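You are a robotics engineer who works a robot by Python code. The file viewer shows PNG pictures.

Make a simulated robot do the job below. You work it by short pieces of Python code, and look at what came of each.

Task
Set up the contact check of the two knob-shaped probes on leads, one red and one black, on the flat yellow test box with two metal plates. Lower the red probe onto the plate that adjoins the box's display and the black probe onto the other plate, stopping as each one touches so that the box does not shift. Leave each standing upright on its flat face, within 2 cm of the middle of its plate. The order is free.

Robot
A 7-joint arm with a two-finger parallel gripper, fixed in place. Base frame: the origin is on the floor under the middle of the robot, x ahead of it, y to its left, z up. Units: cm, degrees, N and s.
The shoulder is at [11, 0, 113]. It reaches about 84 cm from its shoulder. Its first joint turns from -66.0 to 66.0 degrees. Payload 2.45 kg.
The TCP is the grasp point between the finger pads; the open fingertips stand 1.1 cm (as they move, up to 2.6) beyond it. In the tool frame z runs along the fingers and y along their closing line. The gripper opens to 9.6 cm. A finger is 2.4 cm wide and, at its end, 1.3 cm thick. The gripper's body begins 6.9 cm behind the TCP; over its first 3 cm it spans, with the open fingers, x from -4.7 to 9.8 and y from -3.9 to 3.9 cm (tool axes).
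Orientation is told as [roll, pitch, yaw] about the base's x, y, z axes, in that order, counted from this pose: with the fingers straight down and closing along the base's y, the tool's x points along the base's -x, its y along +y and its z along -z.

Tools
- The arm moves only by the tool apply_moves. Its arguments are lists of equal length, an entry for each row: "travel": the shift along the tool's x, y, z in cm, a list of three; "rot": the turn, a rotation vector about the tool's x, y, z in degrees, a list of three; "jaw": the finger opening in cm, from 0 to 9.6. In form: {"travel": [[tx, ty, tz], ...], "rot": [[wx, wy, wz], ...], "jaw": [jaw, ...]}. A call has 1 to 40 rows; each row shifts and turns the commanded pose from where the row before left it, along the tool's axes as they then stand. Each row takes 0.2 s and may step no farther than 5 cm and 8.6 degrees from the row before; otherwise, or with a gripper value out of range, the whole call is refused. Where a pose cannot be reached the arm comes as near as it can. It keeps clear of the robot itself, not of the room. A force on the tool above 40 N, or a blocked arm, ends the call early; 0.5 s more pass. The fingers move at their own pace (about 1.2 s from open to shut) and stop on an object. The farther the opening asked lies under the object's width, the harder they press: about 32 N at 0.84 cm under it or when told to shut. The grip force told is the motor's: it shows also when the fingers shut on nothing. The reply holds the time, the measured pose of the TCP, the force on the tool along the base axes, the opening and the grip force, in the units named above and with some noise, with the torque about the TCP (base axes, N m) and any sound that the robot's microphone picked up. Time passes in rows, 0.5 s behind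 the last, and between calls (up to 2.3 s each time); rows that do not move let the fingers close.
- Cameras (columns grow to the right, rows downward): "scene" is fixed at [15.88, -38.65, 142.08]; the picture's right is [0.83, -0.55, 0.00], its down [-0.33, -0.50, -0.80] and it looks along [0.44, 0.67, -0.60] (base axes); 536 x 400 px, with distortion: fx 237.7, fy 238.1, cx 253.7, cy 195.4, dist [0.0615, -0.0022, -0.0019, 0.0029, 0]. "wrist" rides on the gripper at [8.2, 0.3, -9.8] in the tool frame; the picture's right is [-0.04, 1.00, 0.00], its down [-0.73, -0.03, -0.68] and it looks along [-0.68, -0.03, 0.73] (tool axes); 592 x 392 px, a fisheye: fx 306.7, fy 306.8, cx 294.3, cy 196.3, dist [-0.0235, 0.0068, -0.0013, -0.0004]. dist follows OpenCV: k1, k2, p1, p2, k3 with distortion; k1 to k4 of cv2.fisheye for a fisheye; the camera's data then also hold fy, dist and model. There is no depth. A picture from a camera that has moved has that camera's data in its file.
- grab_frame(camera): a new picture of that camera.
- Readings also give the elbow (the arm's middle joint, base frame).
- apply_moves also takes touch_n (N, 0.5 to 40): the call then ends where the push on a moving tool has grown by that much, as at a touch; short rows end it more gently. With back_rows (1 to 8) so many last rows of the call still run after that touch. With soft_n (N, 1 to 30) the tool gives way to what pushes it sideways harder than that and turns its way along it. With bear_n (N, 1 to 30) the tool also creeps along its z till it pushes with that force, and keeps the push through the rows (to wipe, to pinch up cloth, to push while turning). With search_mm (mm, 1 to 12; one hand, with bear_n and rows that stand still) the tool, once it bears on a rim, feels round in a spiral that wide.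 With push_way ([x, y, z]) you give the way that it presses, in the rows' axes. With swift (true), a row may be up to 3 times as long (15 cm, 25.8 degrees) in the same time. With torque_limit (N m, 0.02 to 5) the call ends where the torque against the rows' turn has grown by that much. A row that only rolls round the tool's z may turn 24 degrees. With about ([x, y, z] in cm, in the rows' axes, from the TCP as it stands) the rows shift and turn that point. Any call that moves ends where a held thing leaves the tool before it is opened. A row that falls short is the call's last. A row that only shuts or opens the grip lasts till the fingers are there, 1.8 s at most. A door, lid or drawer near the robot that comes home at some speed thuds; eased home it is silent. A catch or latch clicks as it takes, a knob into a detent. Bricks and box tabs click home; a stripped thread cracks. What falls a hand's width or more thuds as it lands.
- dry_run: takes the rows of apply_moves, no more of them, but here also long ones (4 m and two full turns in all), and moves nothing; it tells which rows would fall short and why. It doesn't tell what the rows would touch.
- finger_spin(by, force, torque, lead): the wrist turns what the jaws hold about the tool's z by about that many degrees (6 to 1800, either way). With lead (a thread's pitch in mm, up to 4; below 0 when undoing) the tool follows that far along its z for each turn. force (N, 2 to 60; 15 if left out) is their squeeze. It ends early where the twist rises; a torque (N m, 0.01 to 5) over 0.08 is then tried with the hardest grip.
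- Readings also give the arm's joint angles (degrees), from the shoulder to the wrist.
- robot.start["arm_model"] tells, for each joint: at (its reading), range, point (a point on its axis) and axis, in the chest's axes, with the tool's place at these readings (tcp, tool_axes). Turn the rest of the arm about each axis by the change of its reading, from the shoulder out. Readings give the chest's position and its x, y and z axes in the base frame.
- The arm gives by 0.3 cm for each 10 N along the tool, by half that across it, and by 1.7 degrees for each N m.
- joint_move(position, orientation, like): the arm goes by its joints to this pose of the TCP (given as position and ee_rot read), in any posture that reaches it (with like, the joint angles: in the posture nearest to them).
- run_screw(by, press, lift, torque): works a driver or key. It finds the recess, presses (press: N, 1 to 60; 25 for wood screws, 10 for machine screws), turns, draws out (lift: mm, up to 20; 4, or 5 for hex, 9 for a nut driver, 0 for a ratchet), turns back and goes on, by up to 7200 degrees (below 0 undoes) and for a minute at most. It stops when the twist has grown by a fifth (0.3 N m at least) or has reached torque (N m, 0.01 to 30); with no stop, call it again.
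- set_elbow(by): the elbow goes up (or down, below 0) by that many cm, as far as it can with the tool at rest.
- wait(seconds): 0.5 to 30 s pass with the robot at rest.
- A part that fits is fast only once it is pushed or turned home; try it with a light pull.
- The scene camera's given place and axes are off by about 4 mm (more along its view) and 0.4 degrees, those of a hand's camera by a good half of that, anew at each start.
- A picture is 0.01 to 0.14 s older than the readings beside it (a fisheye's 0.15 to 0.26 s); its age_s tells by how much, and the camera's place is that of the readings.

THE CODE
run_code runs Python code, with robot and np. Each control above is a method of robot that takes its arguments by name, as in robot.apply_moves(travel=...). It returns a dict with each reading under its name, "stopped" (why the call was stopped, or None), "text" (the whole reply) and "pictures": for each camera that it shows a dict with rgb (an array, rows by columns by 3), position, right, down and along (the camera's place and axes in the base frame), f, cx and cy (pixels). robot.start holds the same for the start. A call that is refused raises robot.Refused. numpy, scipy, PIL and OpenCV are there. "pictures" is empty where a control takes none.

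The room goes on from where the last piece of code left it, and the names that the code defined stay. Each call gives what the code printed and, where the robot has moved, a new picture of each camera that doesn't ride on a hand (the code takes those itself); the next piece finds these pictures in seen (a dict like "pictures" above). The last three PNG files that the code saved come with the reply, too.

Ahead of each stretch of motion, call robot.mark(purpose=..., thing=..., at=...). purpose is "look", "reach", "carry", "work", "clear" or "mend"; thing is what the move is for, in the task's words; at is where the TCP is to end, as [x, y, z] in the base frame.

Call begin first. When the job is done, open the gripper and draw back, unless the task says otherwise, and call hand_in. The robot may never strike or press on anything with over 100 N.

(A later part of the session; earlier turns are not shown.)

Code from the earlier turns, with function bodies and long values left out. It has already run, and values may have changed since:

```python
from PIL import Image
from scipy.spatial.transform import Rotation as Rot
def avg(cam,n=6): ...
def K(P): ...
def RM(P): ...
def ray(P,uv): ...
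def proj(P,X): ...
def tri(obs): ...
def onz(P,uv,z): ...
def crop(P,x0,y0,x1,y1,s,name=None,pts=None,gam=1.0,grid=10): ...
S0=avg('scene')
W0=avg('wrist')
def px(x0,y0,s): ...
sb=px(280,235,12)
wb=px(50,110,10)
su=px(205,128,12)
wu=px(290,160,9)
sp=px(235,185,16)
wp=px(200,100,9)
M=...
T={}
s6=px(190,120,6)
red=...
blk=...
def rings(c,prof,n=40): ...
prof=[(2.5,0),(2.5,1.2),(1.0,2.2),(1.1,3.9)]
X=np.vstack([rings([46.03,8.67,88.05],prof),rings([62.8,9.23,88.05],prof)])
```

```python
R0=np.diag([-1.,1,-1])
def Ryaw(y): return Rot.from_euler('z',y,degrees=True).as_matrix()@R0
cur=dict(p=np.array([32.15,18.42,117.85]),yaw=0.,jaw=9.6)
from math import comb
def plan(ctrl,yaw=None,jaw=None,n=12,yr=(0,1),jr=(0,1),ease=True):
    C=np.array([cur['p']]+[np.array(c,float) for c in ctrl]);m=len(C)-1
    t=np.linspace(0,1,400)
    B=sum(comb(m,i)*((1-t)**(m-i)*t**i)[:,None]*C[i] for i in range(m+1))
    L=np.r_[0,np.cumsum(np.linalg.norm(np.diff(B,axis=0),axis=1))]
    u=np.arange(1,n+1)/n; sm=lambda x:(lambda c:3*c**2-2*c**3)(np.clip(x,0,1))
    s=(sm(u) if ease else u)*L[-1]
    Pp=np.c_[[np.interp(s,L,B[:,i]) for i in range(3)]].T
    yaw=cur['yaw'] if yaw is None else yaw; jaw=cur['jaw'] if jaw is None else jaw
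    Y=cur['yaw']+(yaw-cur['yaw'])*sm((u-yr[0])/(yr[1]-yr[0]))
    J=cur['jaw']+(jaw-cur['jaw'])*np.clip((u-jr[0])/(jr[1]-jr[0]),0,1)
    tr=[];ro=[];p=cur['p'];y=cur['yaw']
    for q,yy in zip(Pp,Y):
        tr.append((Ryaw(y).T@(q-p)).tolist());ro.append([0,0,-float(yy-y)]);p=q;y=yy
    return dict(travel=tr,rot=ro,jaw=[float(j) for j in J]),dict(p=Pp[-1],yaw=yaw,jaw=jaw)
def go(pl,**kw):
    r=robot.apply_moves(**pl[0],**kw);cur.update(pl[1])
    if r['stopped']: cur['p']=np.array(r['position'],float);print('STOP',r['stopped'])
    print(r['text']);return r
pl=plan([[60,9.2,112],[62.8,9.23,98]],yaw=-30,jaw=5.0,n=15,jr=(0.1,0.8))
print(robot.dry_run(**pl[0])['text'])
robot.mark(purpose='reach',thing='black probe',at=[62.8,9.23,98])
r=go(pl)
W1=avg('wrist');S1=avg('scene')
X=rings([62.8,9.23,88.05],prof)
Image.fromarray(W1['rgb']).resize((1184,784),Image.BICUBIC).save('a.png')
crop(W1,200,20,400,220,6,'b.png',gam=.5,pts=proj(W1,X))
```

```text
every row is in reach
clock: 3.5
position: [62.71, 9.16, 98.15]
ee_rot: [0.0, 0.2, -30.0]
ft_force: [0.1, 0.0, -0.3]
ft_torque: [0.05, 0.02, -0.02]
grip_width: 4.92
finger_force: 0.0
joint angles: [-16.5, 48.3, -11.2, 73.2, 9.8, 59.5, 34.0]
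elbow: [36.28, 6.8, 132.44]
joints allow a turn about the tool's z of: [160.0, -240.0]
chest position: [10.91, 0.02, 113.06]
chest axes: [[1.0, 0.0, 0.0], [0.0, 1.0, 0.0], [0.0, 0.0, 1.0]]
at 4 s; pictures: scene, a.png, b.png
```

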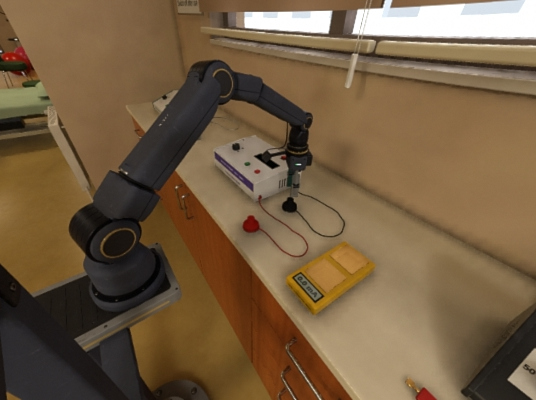

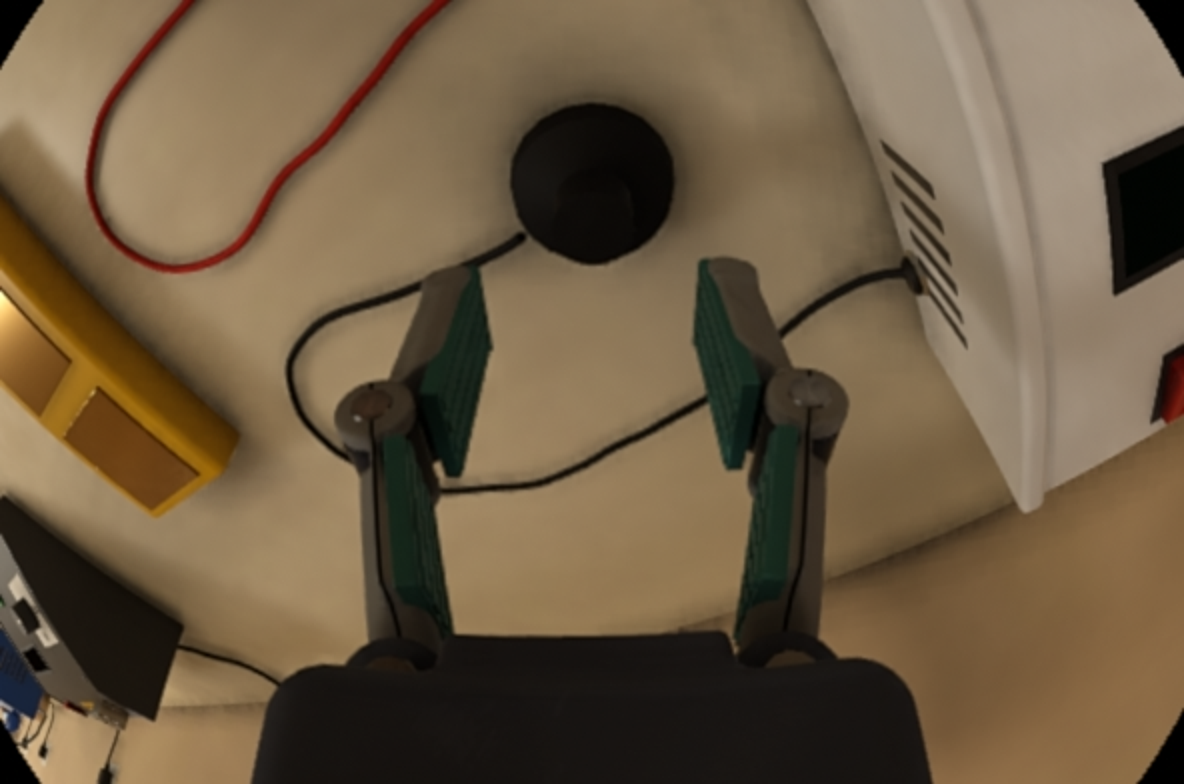

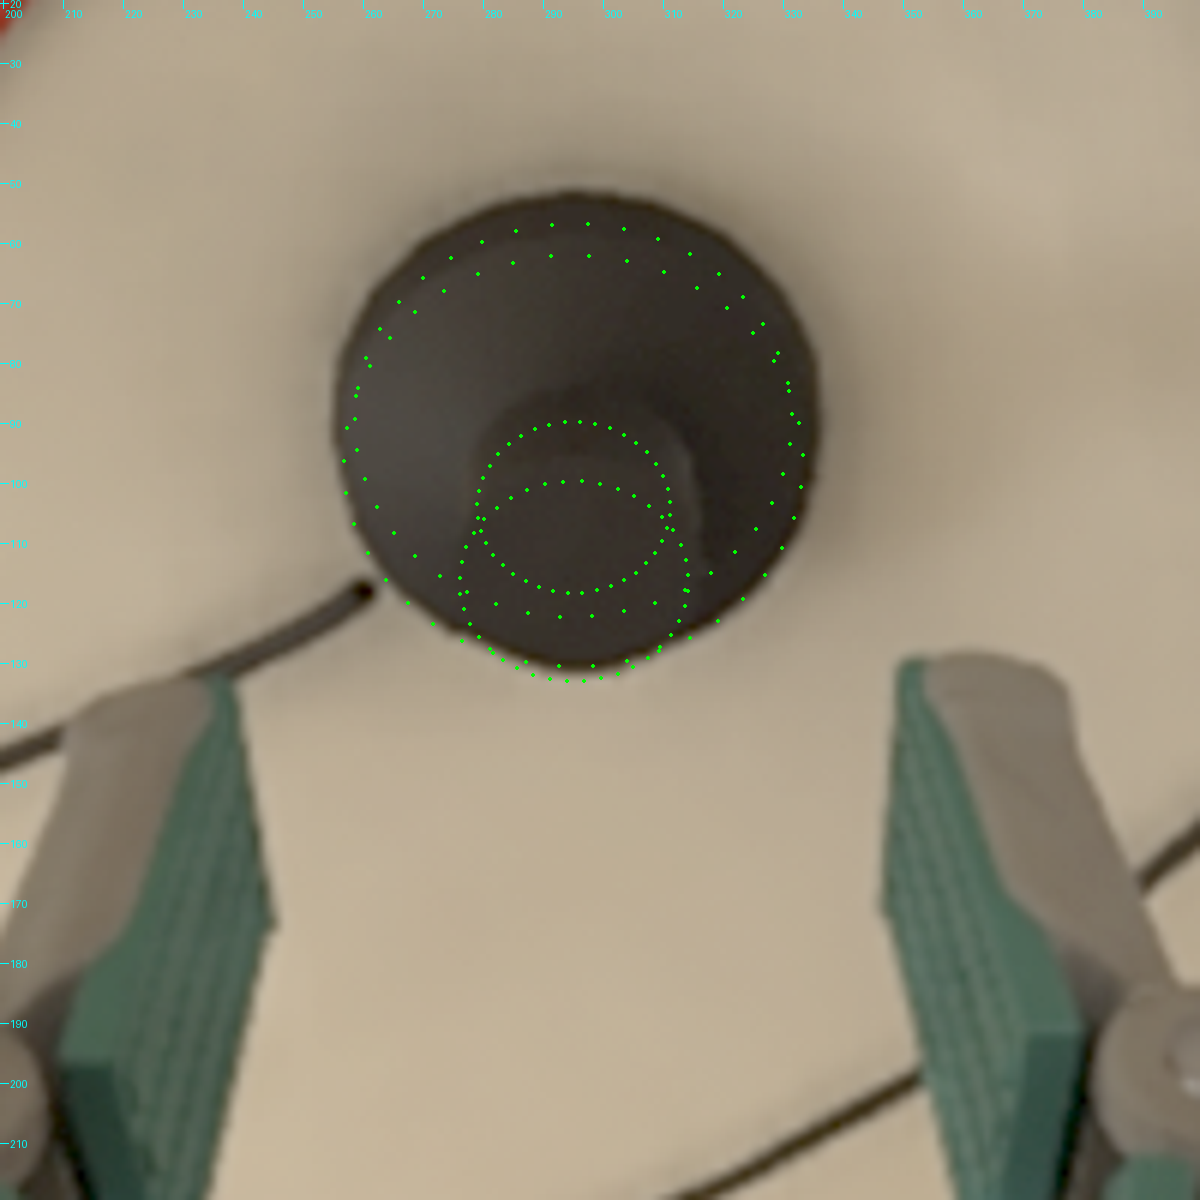

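```python
c=px(200,20,6)
print(W1['position'],W1['along'])
Rt=Rot.from_euler('xyz',r['ee_rot'],degrees=True).as_matrix()@R0;p=np.array(r['position'])
o=Rt.T@(W1['position']-p);print('cam in tool',o)
for uv,y in [(c(237,672),-2.46),(c(277,925),-2.46),(c(897,660),2.46),(c(881,908),2.46)]:
    d=Rt.T@ray(W1,uv);print(o+d*(y-o[1])/d[1], o+d*(2.3-o[2])/d[2])
print(tri([(S0,M['blktop'][0]),(W0,M['blktop'][1]),(W1,c(582,566))]))
print(tri([(S0,M['blkbase'][0]),(W0,M['blkbase'][1]),(W1,c(577,400))]))
for z in (91.9,92.2):
    a,b=onz(W1,c(582,457),z),onz(W1,c(582,673),z);print(z,(a+b)/2,np.linalg.norm(a-b))
for z in (89.2,89.5):
    a,b=onz(W1,c(333,430),z),onz(W1,c(821,430),z);print(z,(a+b)/2,np.linalg.norm(a-b))
f=px(0,0,2)
print('unit disp',tri([(S0,M['uNR'][0]),(W0,M['uNR'][1]),(W1,f(1103,163))]),tri([(W0,M['uNR'][1]),(W1,f(1103,163))]))
print('unit disp',tri([(S0,M['uFR'][0]),(W0,M['uFR'][1]),(W1,f(1114,296))]),tri([(W0,M['uFR'][1]),(W1,f(1114,296))]))
print('p2',tri([(S0,M['p2NL'][0]),(W0,M['p2NL'][1]),(W1,f(98,387))]),tri([(S0,M['p2NR'][0]),(W0,M['p2NR'][1]),(W1,f(65,436))]),onz(W1,f(199,475),91),onz(W1,f(154,511),91))
a=W1['rgb'][40:145,245:350].astype(float).mean(2);a=np.clip((a-5)*10,0,255).astype(np.uint8)
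Image.fromarray(a).resize((1050,1050),Image.BICUBIC).save('a.png')
tips=[p+Rt@np.array([x,y,2.3]) for x in(-1.2,1.2) for y in(-2.46,2.46,-3.7)]
crop(S1,265,160,325,220,18,'b.png',gam=.6,pts=proj(S1,tips))
```

```text
[ 55.78  13.62 107.74] [ 0.57 -0.36 -0.74]
cam in tool [ 8.26  0.4  -9.56]
[ 1.2  -2.46  2.63] [ 1.39 -2.38  2.3 ]
[-1.22 -2.46  2.51] [-1.05 -2.41  2.3 ]
[1.64 2.46 1.7 ] [1.29 2.57 2.3 ]
[-0.51  2.46  1.59] [-1.08  2.59  2.3 ]
(array([62.76,  9.28, 91.85]), [array([-0.1,  0.1]), array([ 0.4, -0.1]), array([-1. ,  1.3])])
(array([62.69,  9.32, 88.17]), [array([-0.4, -0.1]), array([ 0.2, -0.8]), array([-0.3,  3.6])])
91.9 [62.72  9.37 91.9 ] 2.3612091964447903
92.2 [62.59  9.45 92.2 ] 2.3164893253000027
89.2 [62.39  9.54 89.2 ] 5.2722561091907005
89.5 [62.28  9.6  89.5 ] 5.186944521663342
unit disp (array([64.11, 21.84, 97.36]), [array([-0.3, -0.1]), array([ 0.2, -0. ]), array([-1.9,  2.1])]) (array([63.86, 21.8 , 97.57]), [array([0. , 0.1]), array([-0.3, -0.2])])
unit disp (array([67.79, 21.82, 97.77]), [array([ 0. , -0.3]), array([ 0. , -0.5]), array([-0.9,  0.1])]) (array([67.68, 21.79, 97.92]), [array([-0. , -0.1]), array([0.3, 0.4])])
p2 (array([ 55.86, -14.55,  91.  ]), [array([-0.5,  0.3]), array([0.1, 0. ]), array([0.2, 1.6])]) (array([ 55.88, -21.67,  90.93]), [array([-0.6,  0.3]), array([ 0. , -0.2]), array([0.4, 1.7])]) [ 62.83 -14.55  91.  ] [ 62.91 -21.53  91.  ]
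at 4 s; pictures: a.png, b.png
```

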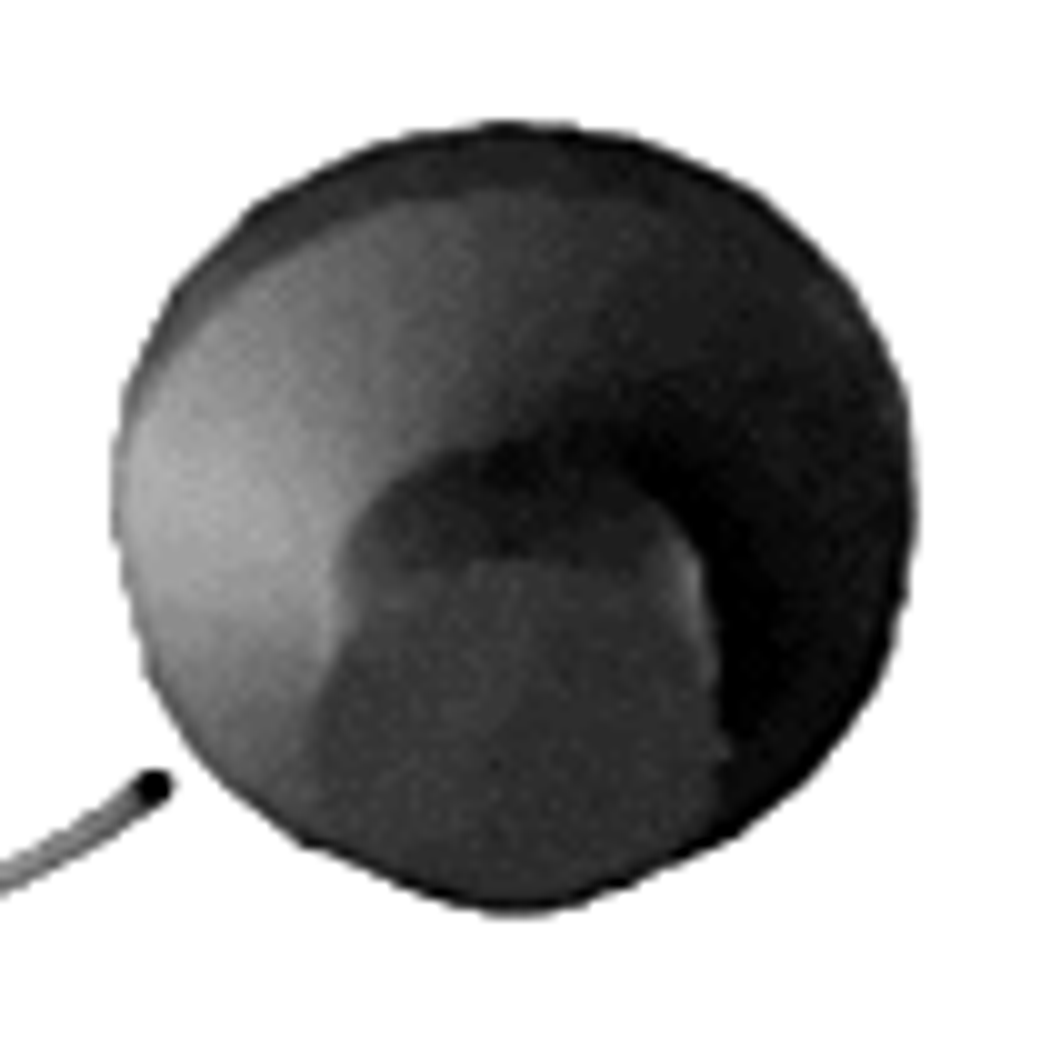

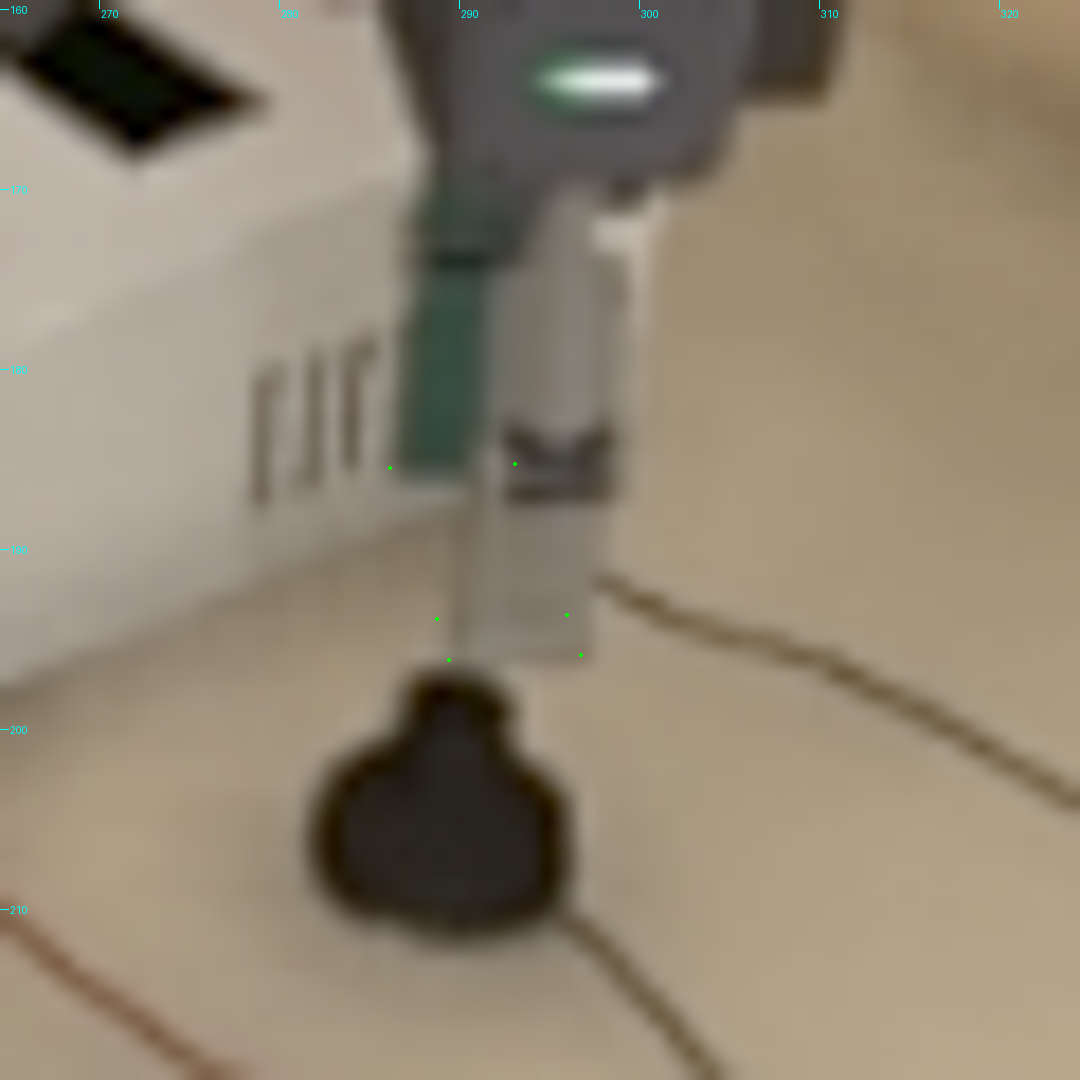

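```python
def avg(cam,n=6):
    ps=[robot.grab_frame(camera=cam)['pictures'][cam] for _ in range(n)]
    P=dict(ps[-1]); P['rgb']=np.mean([p['rgb'].astype(float) for p in ps],0).round().astype(np.uint8)
    for k in('position','right','down','along'):P[k]=np.mean([p[k] for p in ps],0)
    return P
def add(pl,jaws):
    for j in jaws:
        pl[0]['travel'].append([0,0,0]);pl[0]['rot'].append([0,0,0]);pl[0]['jaw'].append(j)
    pl[1]['jaw']=jaws[-1];return pl
robot.mark(purpose='reach',thing='black probe',at=[62.7,9.32,93.0])
r=go(add(plan([[62.7,9.32,96],[62.7,9.32,93.0]],jaw=3.8,n=7),[1.5,1.5,1.5]))
rg=r
W2=avg('wrist');S2=avg('scene')
crop(W2,170,50,420,260,5,'a.png',gam=.5)
crop(S2,255,160,335,230,14,'b.png',gam=.6)
```

```text
clock: 6.7
position: [62.81, 9.42, 93.01]
ee_rot: [0.0, 0.2, -30.1]
ft_force: [1.4, 0.6, -0.1]
mean force: [-0.13, 0.02, 0.31]
ft_torque: [-0.03, -0.03, -0.01]
grip_width: 3.95
finger_force: 32.2
joint angles: [-16.3, 53.1, -10.5, 74.5, 10.5, 53.6, 33.8]
elbow: [37.47, 7.31, 130.25]
joints allow a turn about the tool's z of: [160.0, -240.0]
chest position: [10.91, 0.02, 113.06]
chest axes: [[1.0, 0.0, 0.0], [0.0, 1.0, 0.0], [0.0, 0.0, 1.0]]
at 7 s; pictures: scene, a.png, b.png
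```

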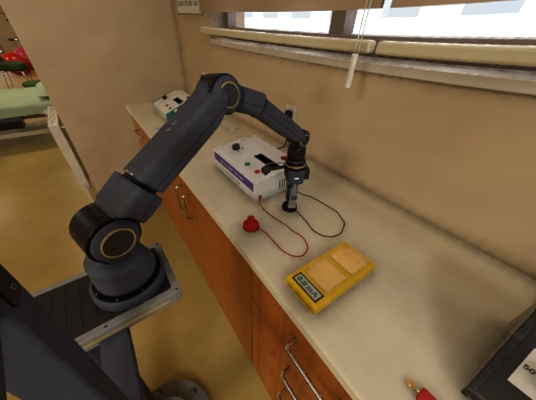

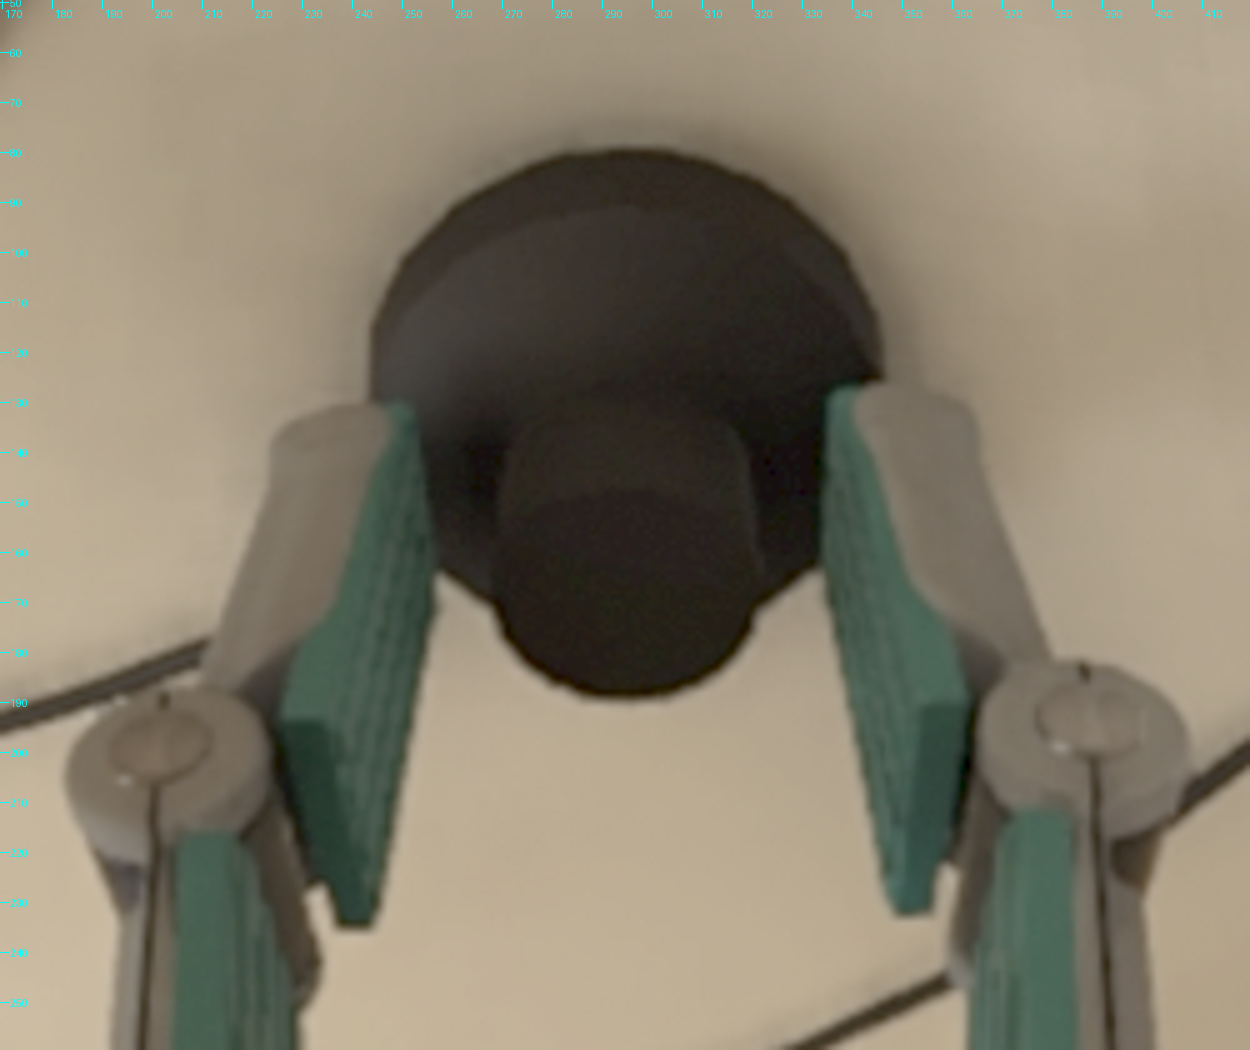

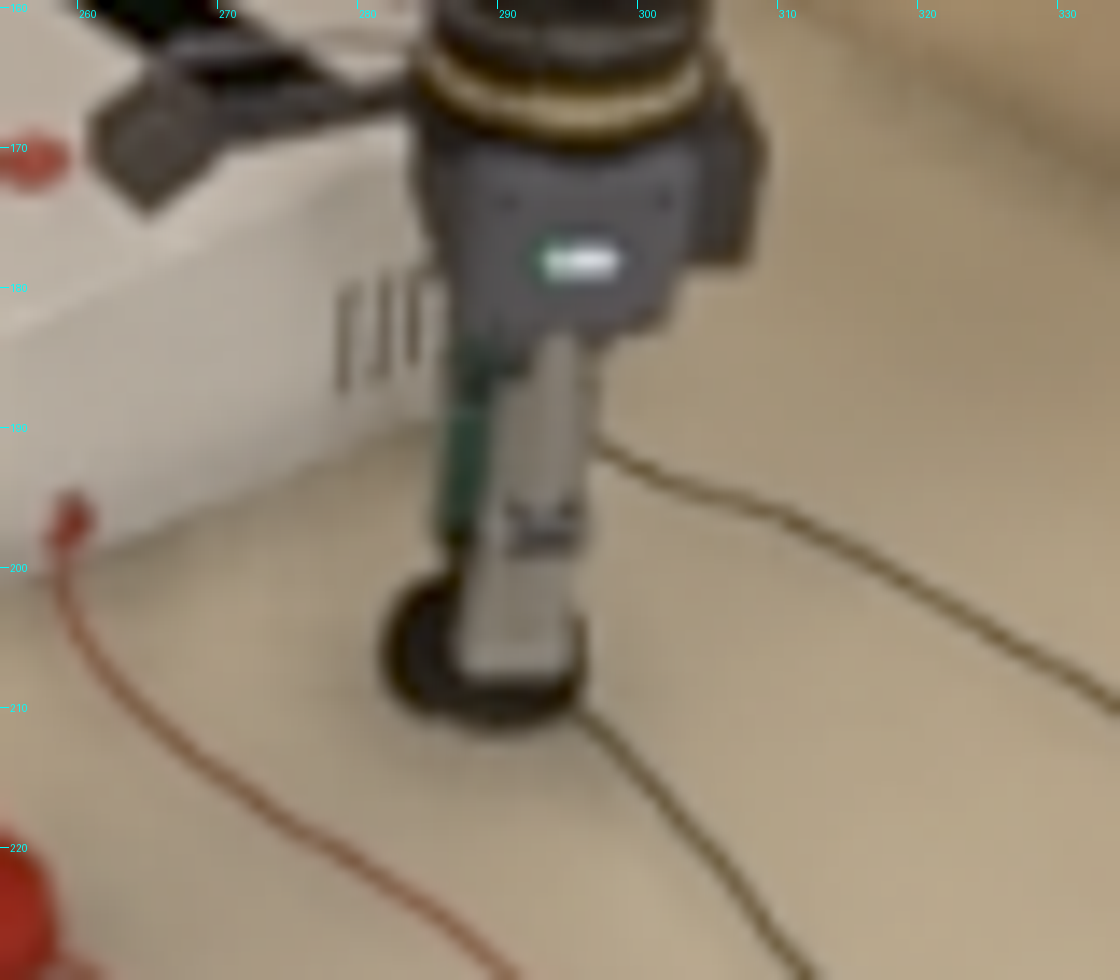

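```python
a=W2['rgb'][70:200,230:360].astype(float).mean(2);a=np.clip((a-0)*10,0,255).astype(np.uint8)
Image.fromarray(a).resize((1300,1300),Image.BICUBIC).save('a.png')
print(W2['position'])
c2=px(170,50,5)
Rt=Rot.from_euler('xyz',r['ee_rot'],degrees=True).as_matrix()@R0
o=np.array([8.2,.3,-9.8]);print('tcp from cam',W2['position']-Rt@o)
for uv in [c2(413,402),c2(438,605),c2(829,388),c2(823,590)]:
    d=Rt.T@ray(W2,uv);print([o+d*(z-o[2])/d[2] for z in(2.2,2.5)])
for z in (91.7,92,92.3):
    a,b=onz(W2,c2(630,489),z),onz(W2,c2(630,701),z);print(z,(a+b)/2,np.linalg.norm(a-b))
```

```text
[ 56.01  13.8  102.75]
tcp from cam [62.92  9.45 92.92]
[array([ 1.32, -1.92,  2.2 ]), array([ 1.14, -1.97,  2.5 ])]
[array([-1.02, -1.96,  2.2 ]), array([-1.25, -2.01,  2.5 ])]
[array([1.31, 1.84, 2.2 ]), array([1.14, 1.87, 2.5 ])]
[array([-0.99,  1.86,  2.2 ]), array([-1.22,  1.9 ,  2.5 ])]
91.7 [63.17  9.28 91.7 ] 2.422012522343963
92 [62.97  9.4  92.  ] 2.3562565262622215
92.3 [62.78  9.53 92.3 ] 2.290500530180486
at 7 s; pictures: a.png
```

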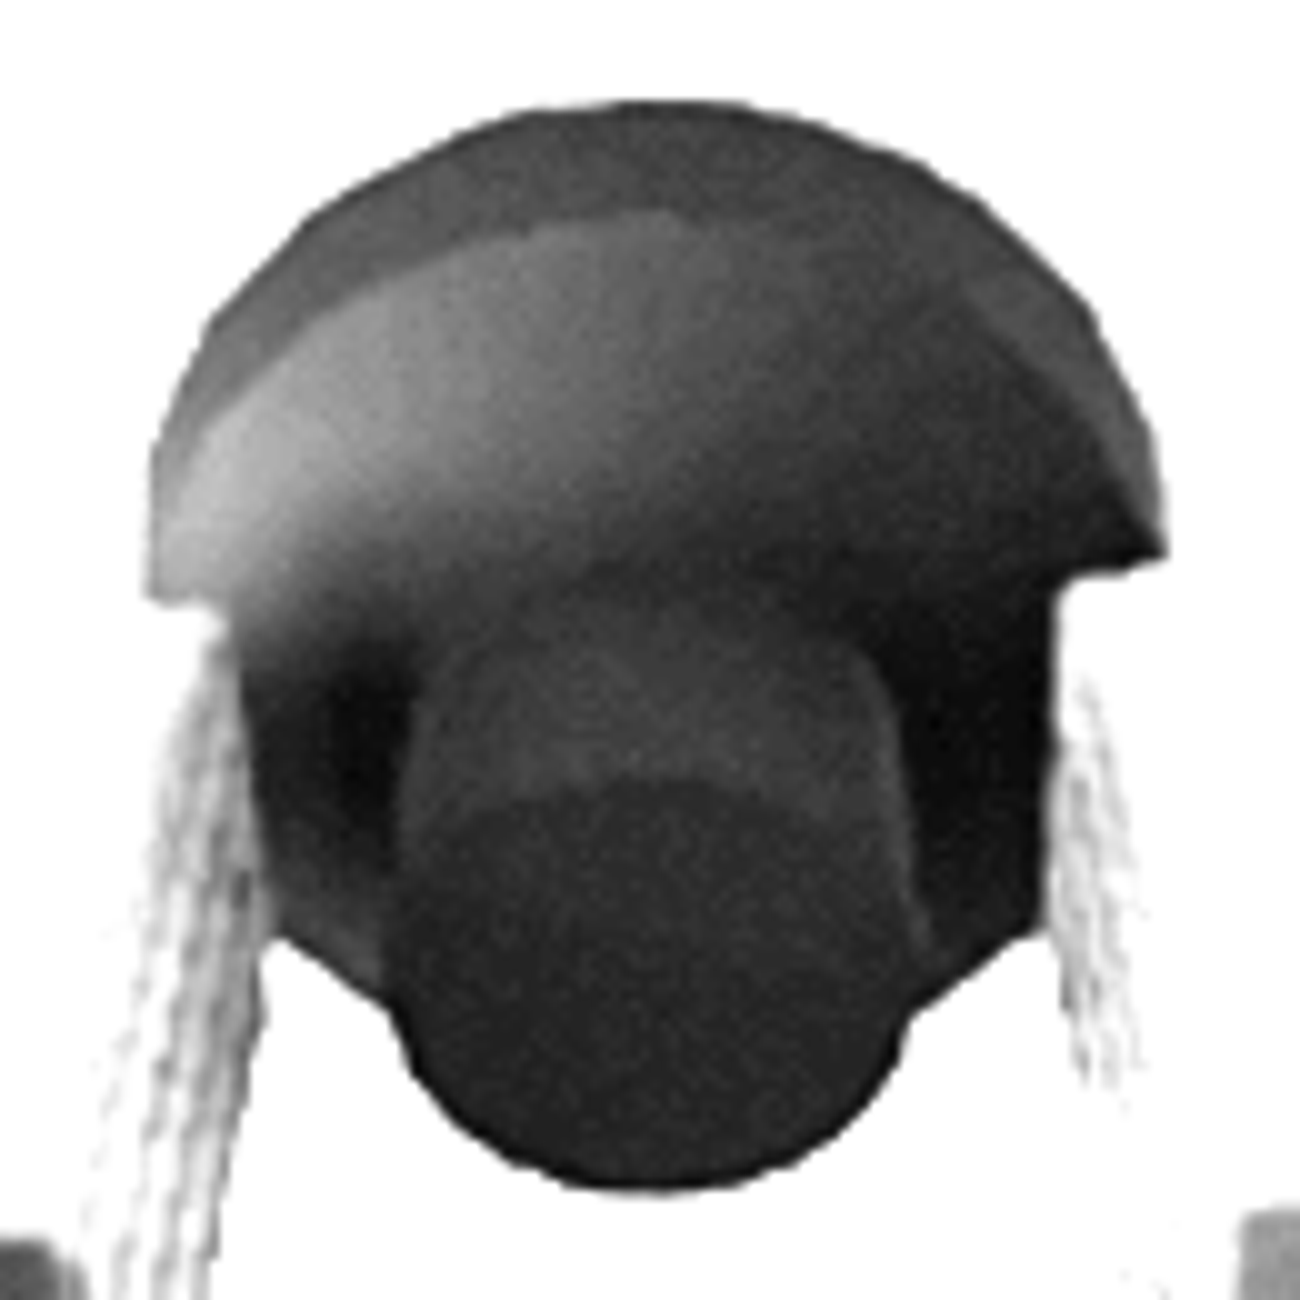

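```python
robot.mark(purpose='mend',thing='black probe',at=[62.7,9.32,93.52])
pl=(dict(travel=[[0,0,0],[0,0,-.26],[0,0,-.26],[0,0,0],[0,0,0],[0,0,0]],rot=[[0,0,0]]*6,jaw=[4.7,4.7,4.7,1.5,1.5,1.5]),dict(p=np.array([62.7,9.32,93.52]),jaw=1.5))
r=go(pl);rg=r
W2=avg('wrist');S2=avg('scene')
crop(W2,170,50,420,260,5,'a.png',gam=.5)
crop(S2,255,160,335,230,14,'b.png',gam=.6)
```

```text
clock: 9.3
position: [62.82, 9.37, 93.59]
ee_rot: [0.0, 0.2, -30.1]
ft_force: [0.5, 0.3, 0.3]
mean force: [-0.06, 0.11, 0.15]
ft_torque: [0.0, -0.02, -0.02]
grip_width: 3.34
finger_force: 31.5
joint angles: [-16.3, 52.5, -10.5, 74.4, 10.4, 54.3, 33.9]
elbow: [37.29, 7.08, 130.73]
joints allow a turn about the tool's z of: [160.0, -240.0]
chest position: [10.91, 0.02, 113.06]
chest axes: [[1.0, 0.0, 0.0], [0.0, 1.0, 0.0], [0.0, 0.0, 1.0]]
at 9 s; pictures: scene, a.png, b.png
```

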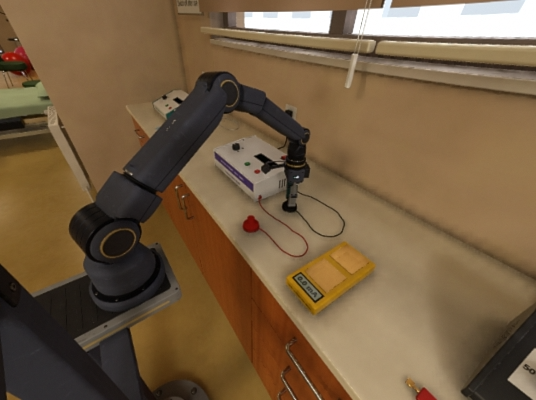

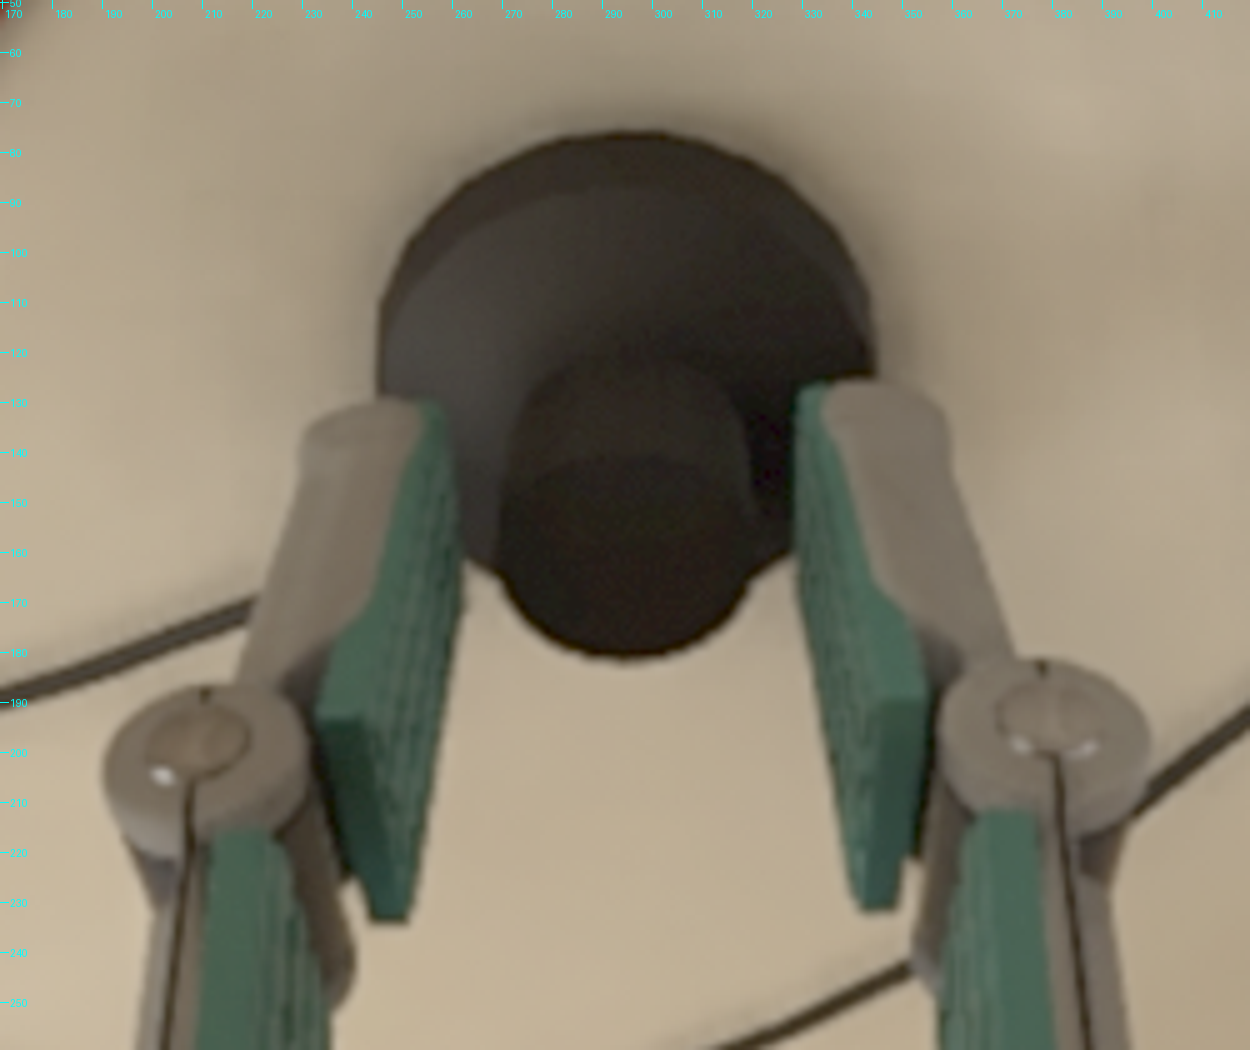

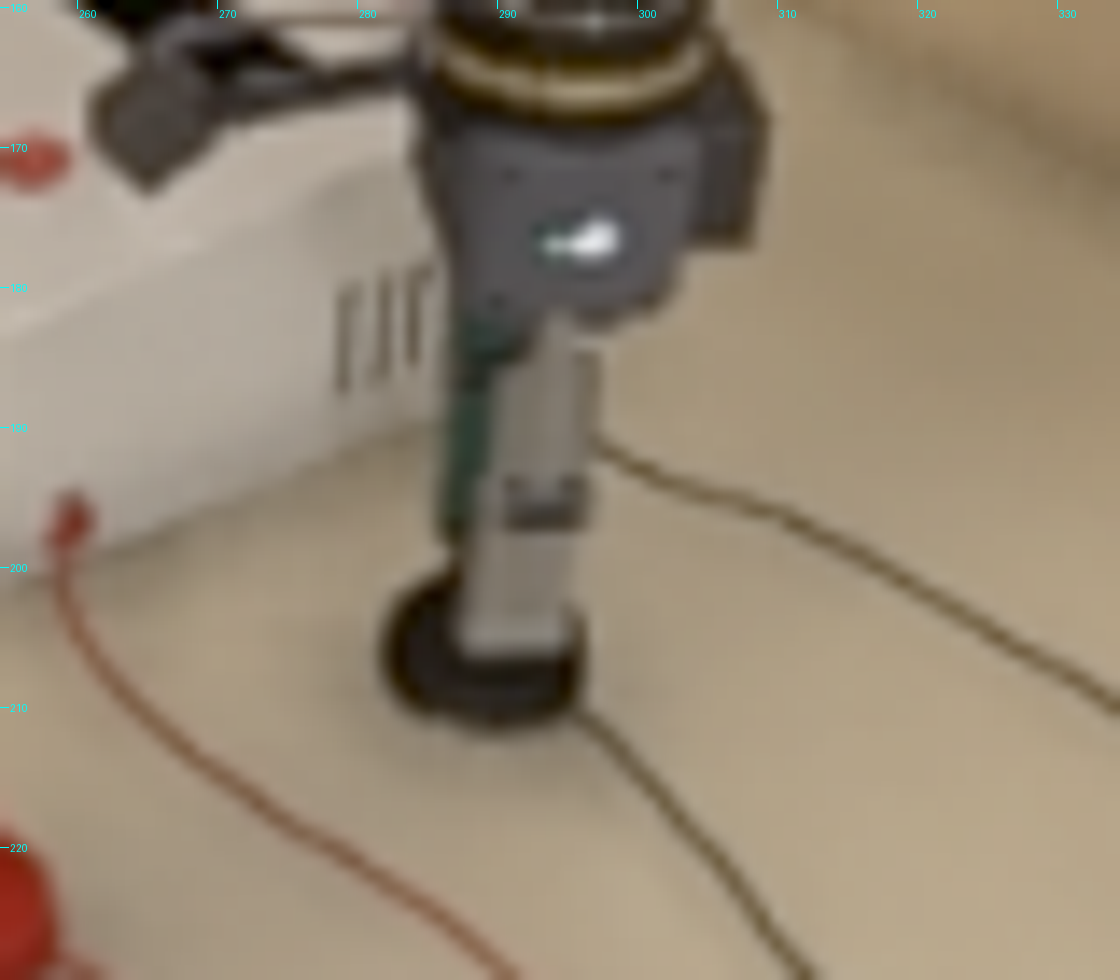

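```python
q=robot.wait(seconds=0.5);print(q['text'])
```

```text
clock: 9.9
position: [62.82, 9.37, 93.59]
ee_rot: [0.0, 0.2, -30.1]
ft_force: [-0.1, 0.3, 0.1]
mean force: [0.03, -0.59, 0.13]
ft_torque: [0.06, -0.01, -0.02]
grip_width: 3.34
finger_force: 31.7
joint angles: [-16.3, 52.5, -10.5, 74.4, 10.4, 54.3, 33.9]
elbow: [37.29, 7.08, 130.73]
chest position: [10.91, 0.02, 113.06]
chest axes: [[1.0, 0.0, 0.0], [0.0, 1.0, 0.0], [0.0, 0.0, 1.0]]
at 10 s; pictures: scene
```

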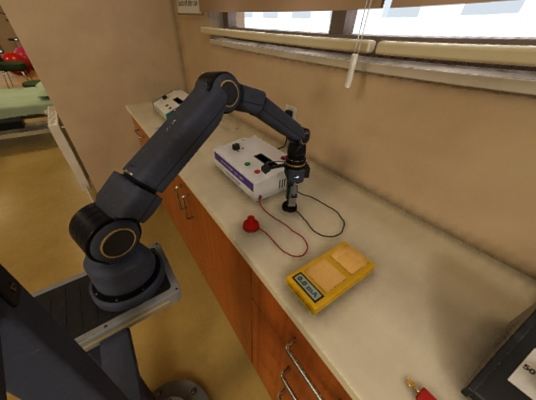

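```python
robot.mark(purpose='carry',thing='black probe',at=[59.4,-18.15,96.4])
r=go(plan([[62.7,9.32,95.7]],n=5))
W3=avg('wrist');S3=avg('scene')
crop(W3,170,50,420,260,5,'a.png',gam=.5)
crop(S3,255,160,335,230,14,'b.png',gam=.6)
```

```text
clock: 11.1
position: [62.71, 9.32, 95.83]
ee_rot: [0.0, 0.2, -30.1]
ft_force: [1.2, 0.4, 0.1]
ft_torque: [0.03, 0.03, 0.01]
grip_width: 3.34
finger_force: 31.6
joint angles: [-16.4, 50.2, -10.8, 74.3, 10.0, 56.7, 34.1]
elbow: [36.43, 7.02, 131.58]
joints allow a turn about the tool's z of: [160.0, -240.0]
chest position: [10.91, 0.02, 113.06]
chest axes: [[1.0, 0.0, 0.0], [0.0, 1.0, 0.0], [0.0, 0.0, 1.0]]
at 11 s; pictures: scene, a.png, b.png
```

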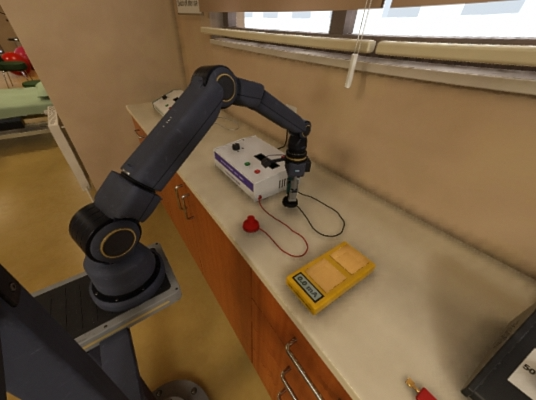

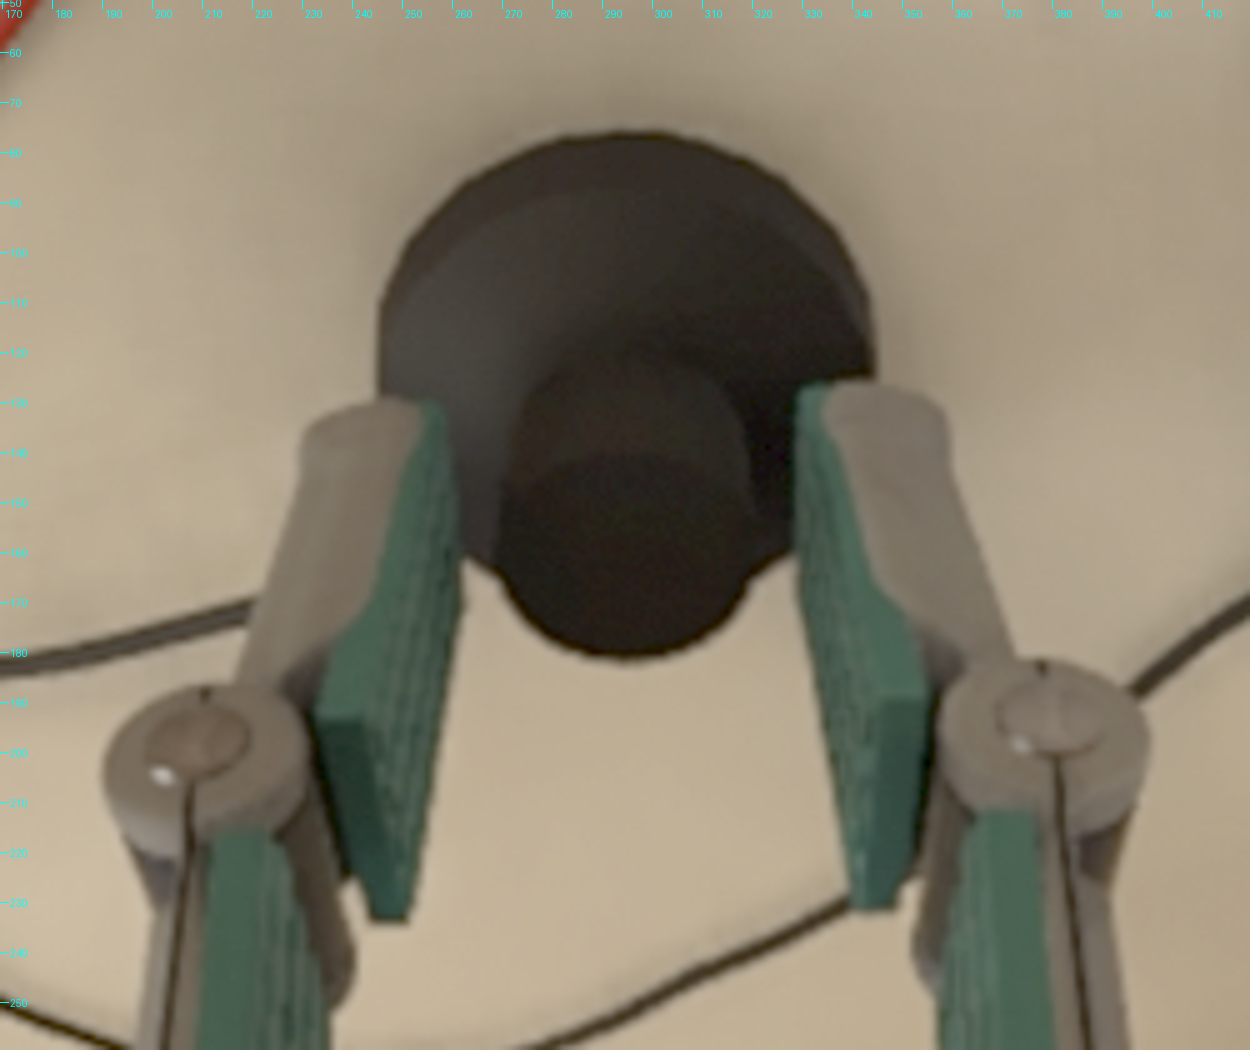

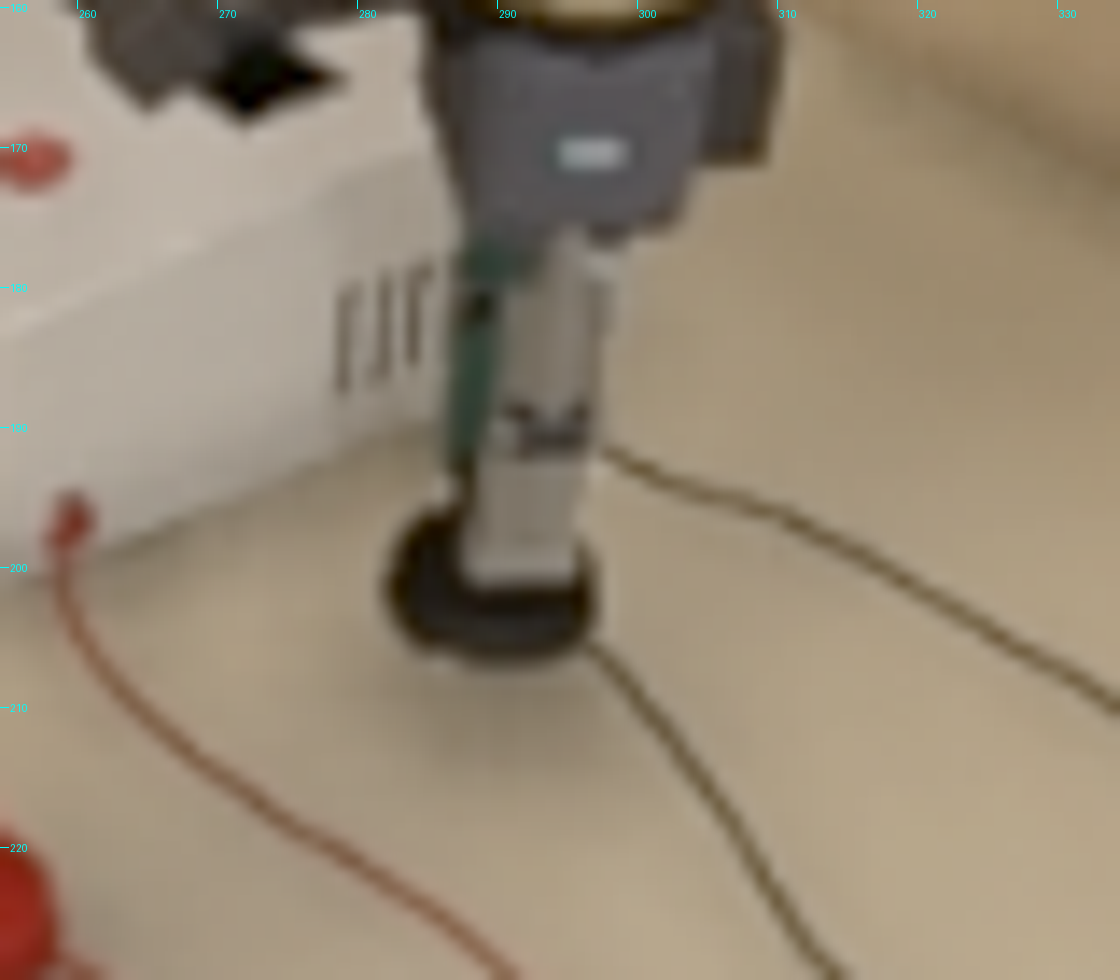

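```python
pl=plan([[62.7,8,103],[59.4,-17,104],[59.4,-18.15,98.3]],yaw=70,n=20)
print(max(abs(x[2]) for x in pl[0]['rot']),robot.dry_run(**pl[0])['text'])
r=go(pl)
W4=avg('wrist');S4=avg('scene')
crop(W4,0,0,592,392,2,'a.png',gam=.7,grid=50)
crop(S4,240,180,390,320,8,'b.png',gam=.7)
```

```text
7.4750000000000085 every row is in reach
clock: 15.4
position: [59.46, -18.24, 98.33]
ee_rot: [-0.3, -0.1, 70.0]
ft_force: [-0.2, -0.2, -0.4]
ft_torque: [-0.03, 0.02, -0.03]
grip_width: 3.34
finger_force: 32.1
joint angles: [26.7, 46.1, 10.1, 76.4, -8.5, 57.9, -85.1]
elbow: [33.85, -10.88, 133.21]
joints allow a turn about the tool's z of: [290.0, -110.0]
chest position: [10.91, 0.02, 113.06]
chest axes: [[1.0, 0.0, 0.0], [0.0, 1.0, 0.0], [0.0, 0.0, 1.0]]
at 15 s; pictures: scene, a.png, b.png
```

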